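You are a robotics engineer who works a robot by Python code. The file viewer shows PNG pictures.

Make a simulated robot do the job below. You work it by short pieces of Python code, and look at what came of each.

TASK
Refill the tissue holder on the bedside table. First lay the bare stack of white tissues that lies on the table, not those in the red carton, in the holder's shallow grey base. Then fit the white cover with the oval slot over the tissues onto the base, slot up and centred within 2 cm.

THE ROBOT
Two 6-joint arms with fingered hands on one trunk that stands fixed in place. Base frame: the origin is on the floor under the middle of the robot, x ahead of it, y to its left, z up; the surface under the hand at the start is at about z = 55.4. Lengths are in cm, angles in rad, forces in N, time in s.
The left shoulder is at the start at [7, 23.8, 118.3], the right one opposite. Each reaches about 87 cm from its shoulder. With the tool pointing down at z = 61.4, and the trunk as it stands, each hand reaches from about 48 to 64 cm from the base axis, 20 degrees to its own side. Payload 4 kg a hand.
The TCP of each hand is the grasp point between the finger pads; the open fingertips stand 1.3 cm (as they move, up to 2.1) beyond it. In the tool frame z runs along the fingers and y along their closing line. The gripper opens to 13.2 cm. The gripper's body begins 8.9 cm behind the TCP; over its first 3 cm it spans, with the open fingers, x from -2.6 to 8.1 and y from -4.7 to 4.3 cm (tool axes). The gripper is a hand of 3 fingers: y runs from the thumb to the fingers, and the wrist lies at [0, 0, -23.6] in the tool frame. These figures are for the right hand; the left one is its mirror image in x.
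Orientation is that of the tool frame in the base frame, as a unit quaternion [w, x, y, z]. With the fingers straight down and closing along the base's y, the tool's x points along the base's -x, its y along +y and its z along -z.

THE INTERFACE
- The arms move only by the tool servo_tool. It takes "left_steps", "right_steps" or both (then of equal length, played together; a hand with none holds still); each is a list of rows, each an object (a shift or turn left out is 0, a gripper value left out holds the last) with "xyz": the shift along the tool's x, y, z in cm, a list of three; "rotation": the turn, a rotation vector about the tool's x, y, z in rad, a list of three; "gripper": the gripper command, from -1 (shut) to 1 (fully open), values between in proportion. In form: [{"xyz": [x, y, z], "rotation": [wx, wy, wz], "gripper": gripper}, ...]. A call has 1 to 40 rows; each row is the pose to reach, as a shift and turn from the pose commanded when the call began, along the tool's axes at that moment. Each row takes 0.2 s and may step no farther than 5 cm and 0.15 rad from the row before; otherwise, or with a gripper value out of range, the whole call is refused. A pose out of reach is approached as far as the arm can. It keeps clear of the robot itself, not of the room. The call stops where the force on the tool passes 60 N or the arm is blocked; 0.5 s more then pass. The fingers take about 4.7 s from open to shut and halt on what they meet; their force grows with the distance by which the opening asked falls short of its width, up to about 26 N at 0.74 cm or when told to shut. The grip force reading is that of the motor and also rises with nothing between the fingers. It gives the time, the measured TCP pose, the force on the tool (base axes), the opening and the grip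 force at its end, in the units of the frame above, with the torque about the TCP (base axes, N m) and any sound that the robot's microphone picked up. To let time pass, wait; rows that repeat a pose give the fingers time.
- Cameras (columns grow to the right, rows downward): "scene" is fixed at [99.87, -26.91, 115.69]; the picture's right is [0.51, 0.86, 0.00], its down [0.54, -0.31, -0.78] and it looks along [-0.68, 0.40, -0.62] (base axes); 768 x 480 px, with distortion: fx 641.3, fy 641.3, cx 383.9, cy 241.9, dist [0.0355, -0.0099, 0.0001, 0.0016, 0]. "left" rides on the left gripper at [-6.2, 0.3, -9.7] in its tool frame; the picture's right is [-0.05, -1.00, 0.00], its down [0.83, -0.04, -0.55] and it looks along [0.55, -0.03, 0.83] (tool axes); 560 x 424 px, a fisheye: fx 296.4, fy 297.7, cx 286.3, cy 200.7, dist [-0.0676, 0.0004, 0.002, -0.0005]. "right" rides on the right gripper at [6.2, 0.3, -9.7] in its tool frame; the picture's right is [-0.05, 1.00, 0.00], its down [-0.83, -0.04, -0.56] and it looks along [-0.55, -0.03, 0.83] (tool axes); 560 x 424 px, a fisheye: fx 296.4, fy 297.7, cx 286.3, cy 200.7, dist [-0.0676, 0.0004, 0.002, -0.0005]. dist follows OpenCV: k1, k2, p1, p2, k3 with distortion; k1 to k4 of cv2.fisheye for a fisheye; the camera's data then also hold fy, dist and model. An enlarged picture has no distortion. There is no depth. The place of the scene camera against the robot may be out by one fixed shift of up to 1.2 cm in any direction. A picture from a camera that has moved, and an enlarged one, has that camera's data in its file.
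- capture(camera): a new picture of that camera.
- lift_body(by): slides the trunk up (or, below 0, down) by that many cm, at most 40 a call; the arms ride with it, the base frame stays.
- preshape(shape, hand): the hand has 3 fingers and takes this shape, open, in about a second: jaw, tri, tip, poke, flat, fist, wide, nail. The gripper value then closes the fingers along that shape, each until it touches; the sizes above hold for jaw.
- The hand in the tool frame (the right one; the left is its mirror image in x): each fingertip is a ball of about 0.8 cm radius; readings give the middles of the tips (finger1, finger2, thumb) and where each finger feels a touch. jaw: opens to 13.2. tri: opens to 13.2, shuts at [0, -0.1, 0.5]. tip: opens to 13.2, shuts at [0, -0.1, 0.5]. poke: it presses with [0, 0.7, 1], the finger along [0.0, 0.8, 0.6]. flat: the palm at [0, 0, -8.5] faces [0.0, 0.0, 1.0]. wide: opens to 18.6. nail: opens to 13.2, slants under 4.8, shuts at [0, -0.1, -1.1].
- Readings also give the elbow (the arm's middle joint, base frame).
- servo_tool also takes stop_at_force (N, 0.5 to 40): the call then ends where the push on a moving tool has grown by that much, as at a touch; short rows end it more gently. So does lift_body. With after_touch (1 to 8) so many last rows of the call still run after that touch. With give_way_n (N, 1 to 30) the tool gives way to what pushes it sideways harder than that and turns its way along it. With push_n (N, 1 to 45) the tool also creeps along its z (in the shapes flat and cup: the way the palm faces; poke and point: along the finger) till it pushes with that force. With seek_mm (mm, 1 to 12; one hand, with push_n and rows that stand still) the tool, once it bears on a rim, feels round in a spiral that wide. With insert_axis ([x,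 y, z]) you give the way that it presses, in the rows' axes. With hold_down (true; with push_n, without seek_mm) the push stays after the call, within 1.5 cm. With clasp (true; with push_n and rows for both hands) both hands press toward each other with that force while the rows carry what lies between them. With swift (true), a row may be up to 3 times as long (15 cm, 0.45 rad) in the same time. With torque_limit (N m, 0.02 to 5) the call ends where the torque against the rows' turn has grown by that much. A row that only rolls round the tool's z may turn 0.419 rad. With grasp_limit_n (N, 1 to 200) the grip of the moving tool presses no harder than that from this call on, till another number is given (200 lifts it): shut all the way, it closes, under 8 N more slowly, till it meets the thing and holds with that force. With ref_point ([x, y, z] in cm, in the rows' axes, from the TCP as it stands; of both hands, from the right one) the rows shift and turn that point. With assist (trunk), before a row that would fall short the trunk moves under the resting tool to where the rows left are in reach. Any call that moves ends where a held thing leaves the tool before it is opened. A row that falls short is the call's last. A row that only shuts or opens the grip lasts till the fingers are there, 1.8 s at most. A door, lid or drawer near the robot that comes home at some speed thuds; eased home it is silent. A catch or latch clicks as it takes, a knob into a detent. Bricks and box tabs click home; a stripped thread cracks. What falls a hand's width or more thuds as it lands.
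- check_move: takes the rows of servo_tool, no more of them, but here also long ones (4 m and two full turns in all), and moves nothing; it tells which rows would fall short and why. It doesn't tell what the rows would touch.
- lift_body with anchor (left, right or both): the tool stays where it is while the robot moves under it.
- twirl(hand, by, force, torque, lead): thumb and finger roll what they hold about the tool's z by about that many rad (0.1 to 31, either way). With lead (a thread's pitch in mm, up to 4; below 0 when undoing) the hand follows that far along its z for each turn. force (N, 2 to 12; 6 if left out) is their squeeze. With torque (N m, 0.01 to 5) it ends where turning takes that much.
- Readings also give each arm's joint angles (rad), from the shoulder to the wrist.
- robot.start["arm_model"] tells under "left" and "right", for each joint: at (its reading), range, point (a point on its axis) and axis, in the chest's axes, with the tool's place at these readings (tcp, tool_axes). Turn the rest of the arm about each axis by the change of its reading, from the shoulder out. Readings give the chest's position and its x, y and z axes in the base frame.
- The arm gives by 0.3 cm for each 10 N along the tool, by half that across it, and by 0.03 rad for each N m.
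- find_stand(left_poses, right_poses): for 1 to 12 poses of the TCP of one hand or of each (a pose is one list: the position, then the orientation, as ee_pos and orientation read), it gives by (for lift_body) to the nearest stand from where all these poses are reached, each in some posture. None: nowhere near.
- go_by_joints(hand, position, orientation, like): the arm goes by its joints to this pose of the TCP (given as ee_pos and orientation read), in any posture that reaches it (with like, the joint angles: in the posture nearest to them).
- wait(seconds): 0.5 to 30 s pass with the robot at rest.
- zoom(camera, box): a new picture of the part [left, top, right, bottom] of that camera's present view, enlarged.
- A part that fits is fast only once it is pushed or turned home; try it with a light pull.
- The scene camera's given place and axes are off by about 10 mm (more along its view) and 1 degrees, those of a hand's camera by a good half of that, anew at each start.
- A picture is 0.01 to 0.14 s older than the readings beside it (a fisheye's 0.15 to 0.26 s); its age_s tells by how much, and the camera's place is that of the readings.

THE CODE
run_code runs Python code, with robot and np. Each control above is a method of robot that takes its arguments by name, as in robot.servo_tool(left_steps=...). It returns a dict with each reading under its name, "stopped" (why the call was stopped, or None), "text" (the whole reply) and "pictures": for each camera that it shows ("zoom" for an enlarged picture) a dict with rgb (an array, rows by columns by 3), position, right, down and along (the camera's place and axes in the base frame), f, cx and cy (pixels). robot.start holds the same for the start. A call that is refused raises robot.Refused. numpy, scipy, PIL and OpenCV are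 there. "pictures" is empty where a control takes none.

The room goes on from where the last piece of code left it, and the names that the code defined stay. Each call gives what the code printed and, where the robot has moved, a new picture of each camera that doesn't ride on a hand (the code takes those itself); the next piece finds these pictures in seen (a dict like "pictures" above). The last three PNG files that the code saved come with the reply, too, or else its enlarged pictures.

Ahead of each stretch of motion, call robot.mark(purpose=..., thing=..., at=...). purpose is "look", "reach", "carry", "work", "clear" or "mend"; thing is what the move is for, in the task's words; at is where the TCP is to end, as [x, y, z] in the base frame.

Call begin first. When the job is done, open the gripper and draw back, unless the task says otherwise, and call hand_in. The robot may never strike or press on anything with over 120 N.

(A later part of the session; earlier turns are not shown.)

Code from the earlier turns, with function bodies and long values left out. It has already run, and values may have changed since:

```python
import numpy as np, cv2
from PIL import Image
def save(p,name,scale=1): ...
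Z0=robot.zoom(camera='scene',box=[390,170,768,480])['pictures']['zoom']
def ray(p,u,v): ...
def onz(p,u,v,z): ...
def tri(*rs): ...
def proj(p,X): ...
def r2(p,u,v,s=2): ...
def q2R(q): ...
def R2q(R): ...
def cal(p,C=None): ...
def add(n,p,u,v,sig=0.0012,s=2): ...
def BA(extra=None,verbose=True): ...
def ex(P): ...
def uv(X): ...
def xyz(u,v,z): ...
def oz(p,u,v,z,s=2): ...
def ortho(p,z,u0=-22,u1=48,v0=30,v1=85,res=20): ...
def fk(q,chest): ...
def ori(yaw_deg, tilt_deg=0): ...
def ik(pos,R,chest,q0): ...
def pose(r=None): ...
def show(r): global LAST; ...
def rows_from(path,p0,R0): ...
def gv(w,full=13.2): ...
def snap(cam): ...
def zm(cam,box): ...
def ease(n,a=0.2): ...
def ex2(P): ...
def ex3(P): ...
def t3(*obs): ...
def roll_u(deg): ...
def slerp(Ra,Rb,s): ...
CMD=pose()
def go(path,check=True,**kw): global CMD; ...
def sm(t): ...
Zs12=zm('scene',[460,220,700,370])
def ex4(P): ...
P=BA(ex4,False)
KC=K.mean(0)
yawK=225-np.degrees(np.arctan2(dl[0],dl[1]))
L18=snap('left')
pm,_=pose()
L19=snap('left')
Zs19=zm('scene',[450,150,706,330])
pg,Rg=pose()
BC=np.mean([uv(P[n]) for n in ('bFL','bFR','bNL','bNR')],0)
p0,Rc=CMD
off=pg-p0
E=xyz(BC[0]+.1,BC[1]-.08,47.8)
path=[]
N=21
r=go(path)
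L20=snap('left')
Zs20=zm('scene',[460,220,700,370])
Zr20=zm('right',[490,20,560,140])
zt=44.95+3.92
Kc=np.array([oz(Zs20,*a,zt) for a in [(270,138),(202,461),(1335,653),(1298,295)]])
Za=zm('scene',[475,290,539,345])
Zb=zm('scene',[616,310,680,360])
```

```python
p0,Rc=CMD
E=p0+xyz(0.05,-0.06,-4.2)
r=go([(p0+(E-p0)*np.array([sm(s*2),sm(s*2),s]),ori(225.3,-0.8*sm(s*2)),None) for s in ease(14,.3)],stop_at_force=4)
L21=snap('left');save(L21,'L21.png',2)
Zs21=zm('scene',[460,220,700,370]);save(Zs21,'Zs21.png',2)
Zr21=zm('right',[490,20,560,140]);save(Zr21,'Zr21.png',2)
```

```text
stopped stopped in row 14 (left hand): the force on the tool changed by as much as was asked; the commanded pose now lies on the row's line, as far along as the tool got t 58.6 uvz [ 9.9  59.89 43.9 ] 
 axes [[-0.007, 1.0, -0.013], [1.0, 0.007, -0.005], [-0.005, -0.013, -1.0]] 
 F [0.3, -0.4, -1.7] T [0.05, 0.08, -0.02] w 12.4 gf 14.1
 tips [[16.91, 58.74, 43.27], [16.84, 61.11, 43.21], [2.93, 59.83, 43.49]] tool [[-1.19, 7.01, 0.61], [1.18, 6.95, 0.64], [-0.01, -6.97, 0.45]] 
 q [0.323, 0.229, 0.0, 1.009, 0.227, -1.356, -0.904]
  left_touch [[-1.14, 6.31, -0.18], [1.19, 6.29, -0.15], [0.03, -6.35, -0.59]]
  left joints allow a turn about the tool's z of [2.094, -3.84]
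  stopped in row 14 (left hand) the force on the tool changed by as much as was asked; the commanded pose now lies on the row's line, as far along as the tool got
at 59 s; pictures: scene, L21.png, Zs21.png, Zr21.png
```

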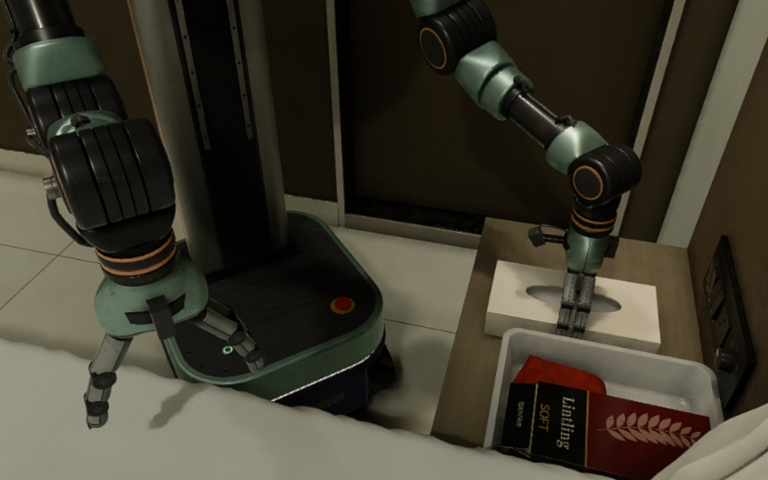

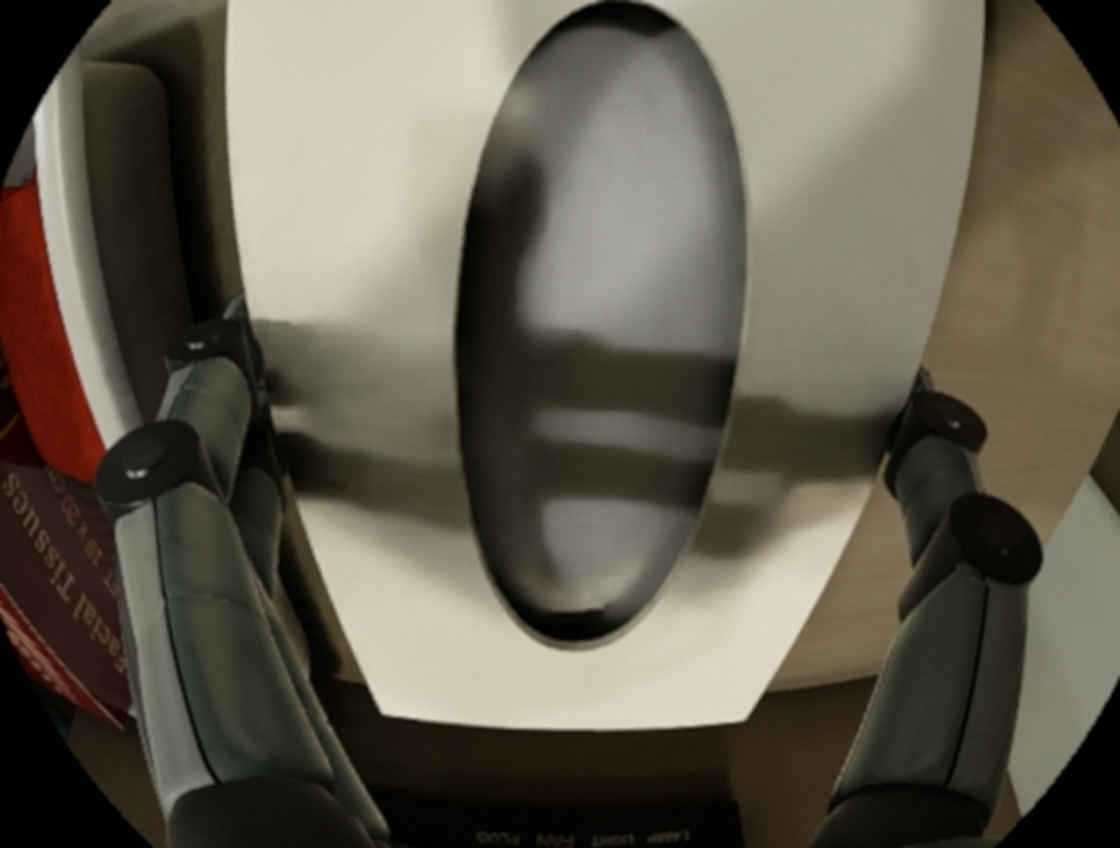

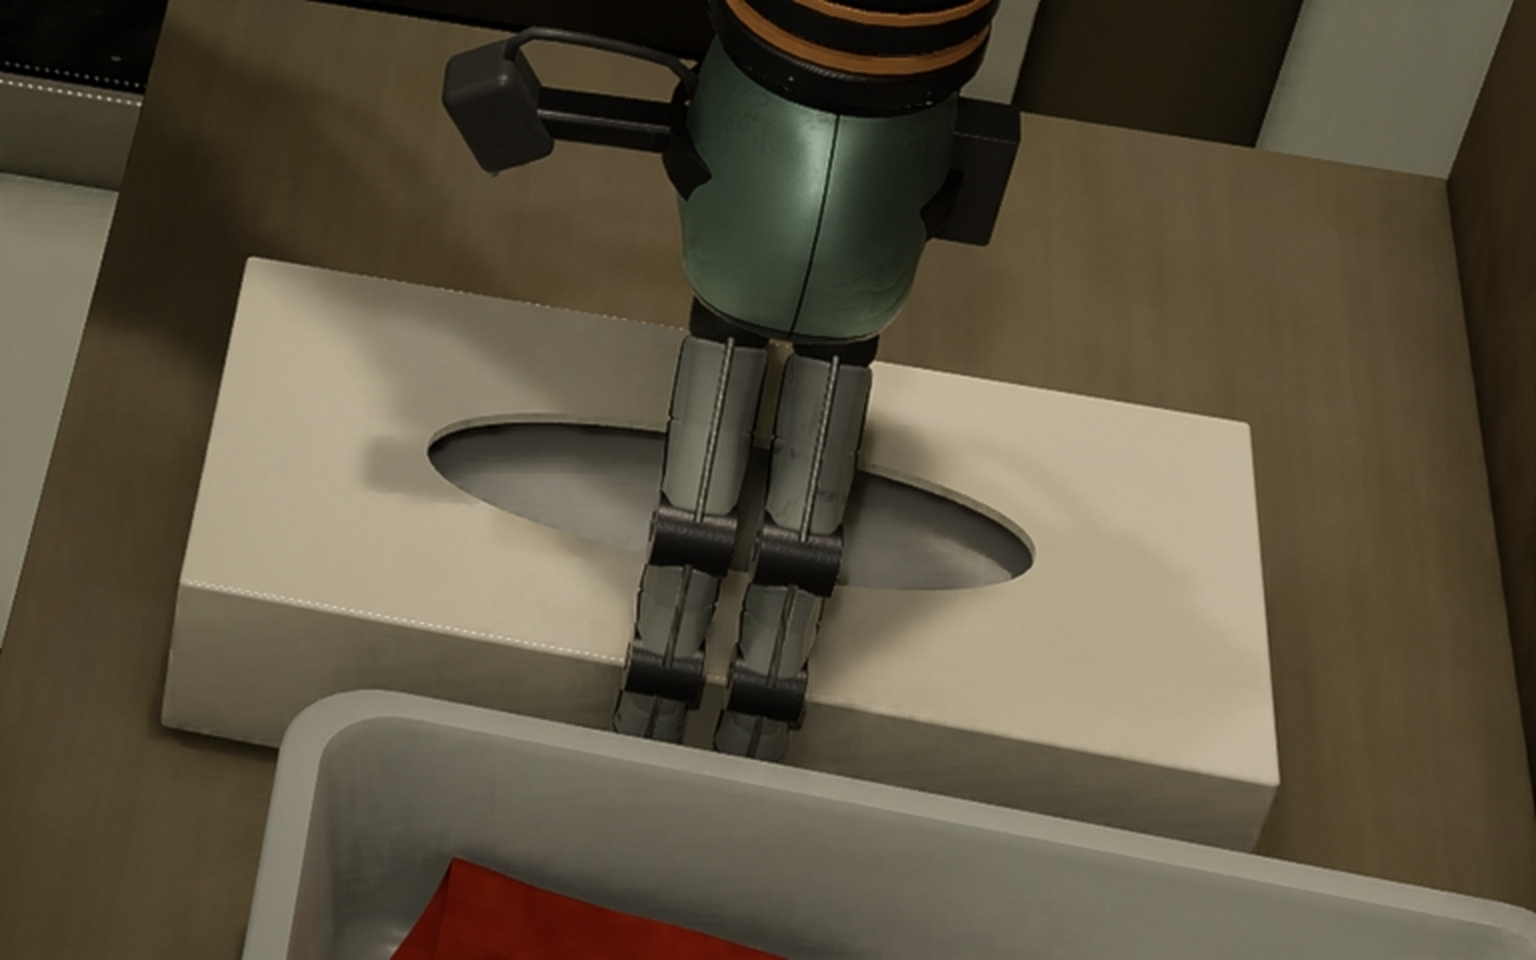

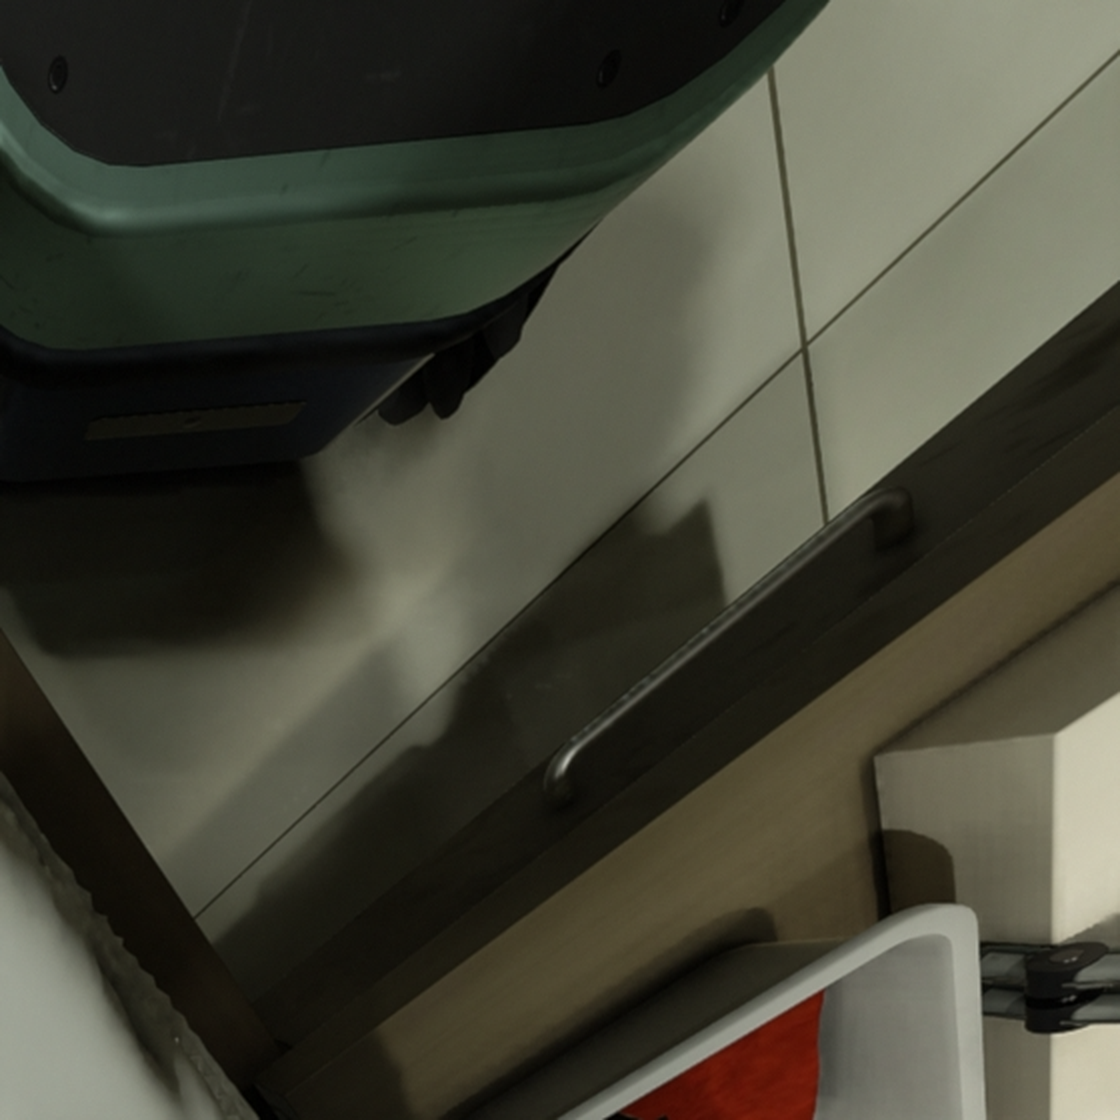

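```python
E=xyz(6,52,58)
robot.mark(purpose='clear',thing='white cover with the oval slot',at=[float(x) for x in E])
r=go([(CMD[0],CMD[1],gv(14.2,18.6))]*2)
assert r['left_width']>13.6
p0,Rc=CMD;path=[];N=13
for t in np.arange(1,N+1)/N:
    s=sm((t-.3)/.7);p=p0+(E-p0)*s;p[2]=p0[2]+(E[2]-p0[2])*sm(t)
    path.append((p,Rc,None))
r=go(path)
L22=snap('left');save(L22,'L22.png',2)
Zs22=zm('scene',[460,220,700,370]);save(Zs22,'Zs22.png',2)
Zf=zm('scene',[390,170,768,480]);Image.fromarray(np.hstack([Z0['rgb'],Zf['rgb']]).astype(np.uint8)).save('cmp.png')
```

```text
stopped None t 60.2 uvz [ 9.97 59.95 43.88] 
 axes [[-0.009, 1.0, -0.013], [1.0, 0.009, -0.001], [-0.001, -0.013, -1.0]] 
 F [0.4, 0.0, 0.1] T [0.01, 0.0, 0.02] w 14.22 gf 0.1
 tips [[17.85, 58.75, 43.66], [17.85, 61.23, 43.67], [1.96, 59.87, 43.81]] tool [[-1.27, 7.87, 0.23], [1.21, 7.89, 0.19], [0.0, -8.01, 0.08]] 
 q [0.323, 0.23, 0.0, 1.005, 0.23, -1.351, -0.906]
  left_mean force [-0.09, -0.03, 0.05]
  right_mean force [-0.14, -0.09, 0.04]
  left joints allow a turn about the tool's z of [2.094, -3.84]
stopped None t 63.1 uvz [ 5.96 52.09 57.86] 
 axes [[-0.008, 1.0, -0.013], [1.0, 0.008, -0.001], [-0.001, -0.013, -1.0]] 
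 F [0.9, -0.1, -0.4] T [0.04, 0.01, 0.01] w 14.23 gf 0.1
 tips [[13.84, 50.88, 57.64], [13.84, 53.36, 57.65], [-2.05, 52.03, 57.79]] tool [[-1.27, 7.87, 0.23], [1.21, 7.89, 0.19], [0.0, -8.01, 0.08]] 
 q [-0.003, 0.351, 0.0, 1.855, 0.372, -1.841, -0.675]
  left joints allow a turn about the tool's z of [2.269, -3.665]
at 63 s; pictures: scene, L22.png, Zs22.png, cmp.png
```

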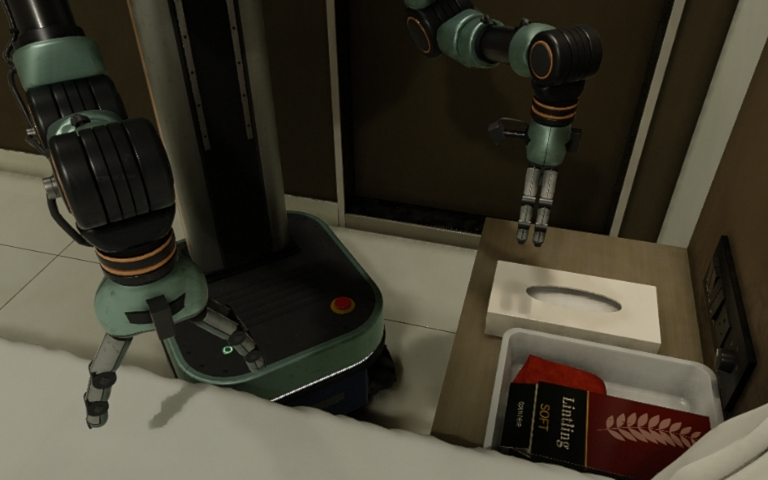

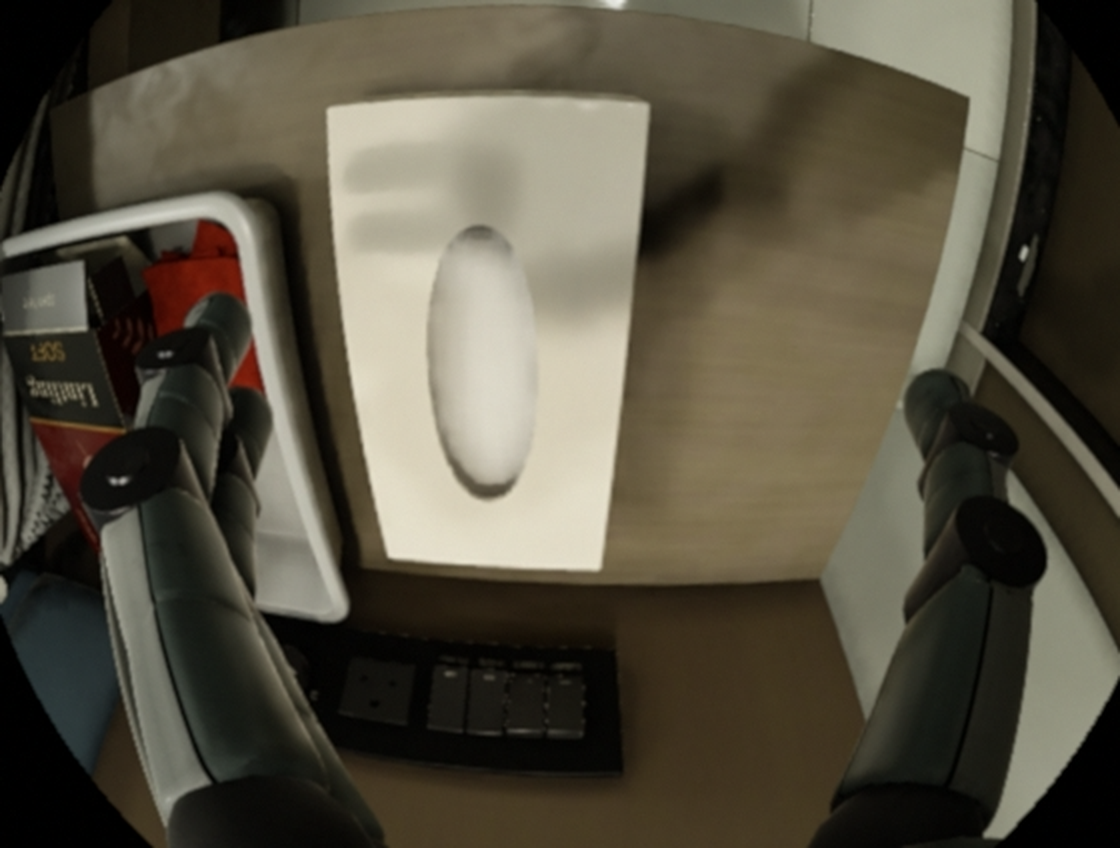

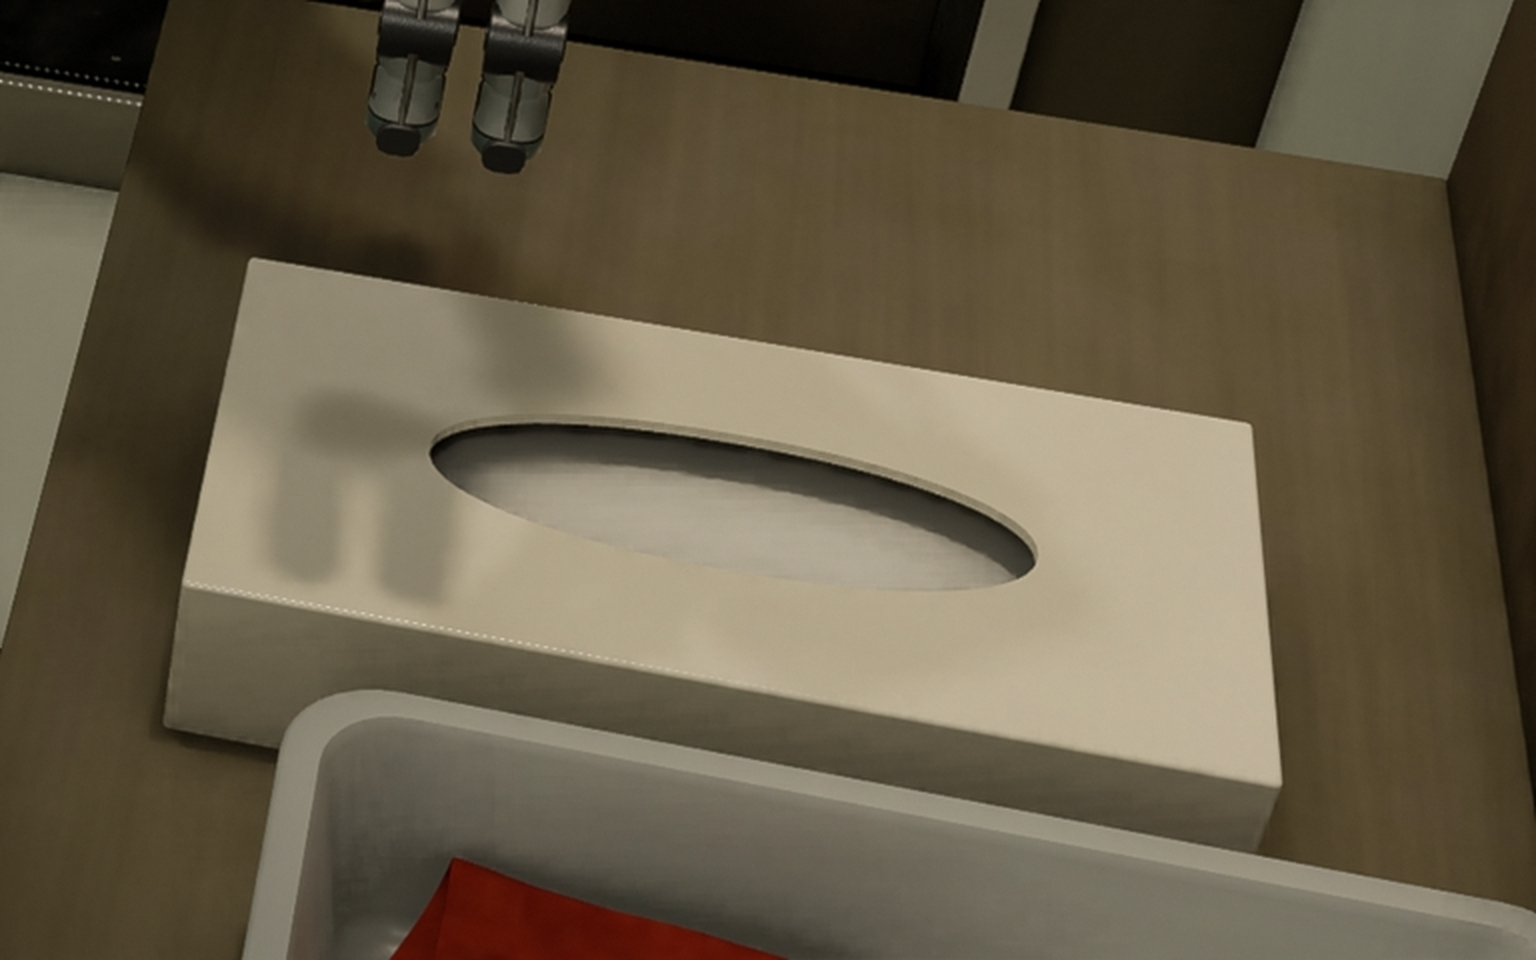

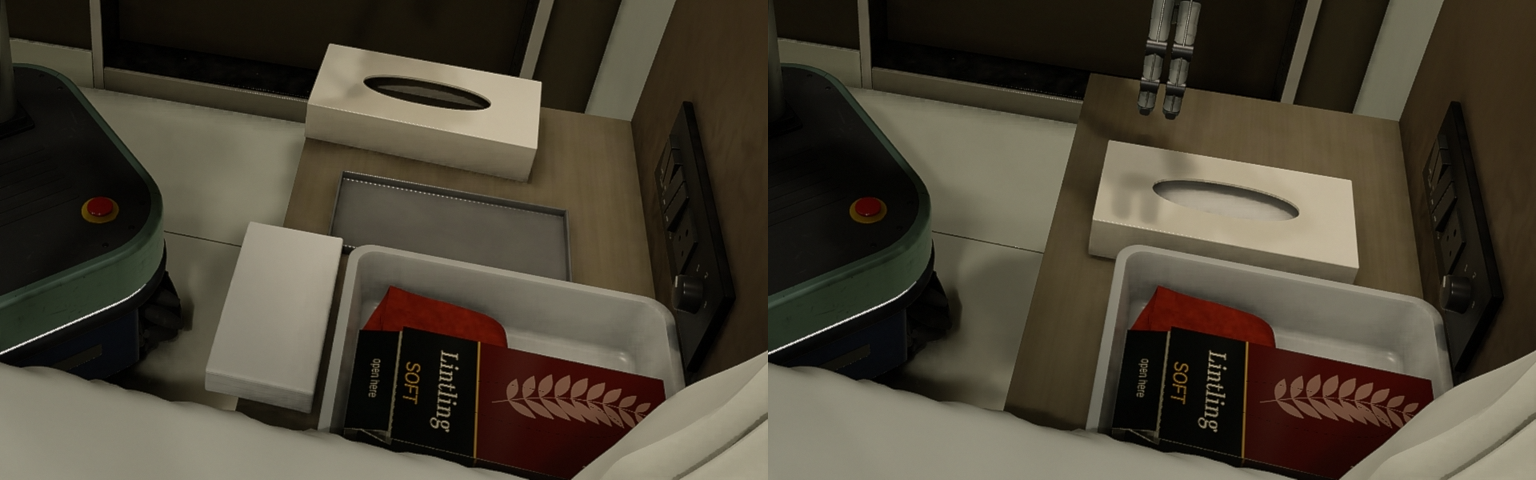

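```python
k=np.array([t3((Zs22,a),(L22,b))[0] for a,b in [((249,257),(651,102)),((182,583),(327,107)),((1283,787),(388,558)),((1252,424),(601,571))]])
print(k,k.mean(0),'off centre',np.linalg.norm(k.mean(0)[:2]-BC[:2]))
```

```text
[[ 3.4  47.54 44.65]
 [16.16 47.66 44.79]
 [15.97 72.63 44.83]
 [ 3.3  72.58 44.84]] [ 9.71 60.1  44.78] off centre 0.1202763062553728
at 63 s; pictures: none, as the robot has not moved
```

Request:
hand_in()

```text
Handed in.
```

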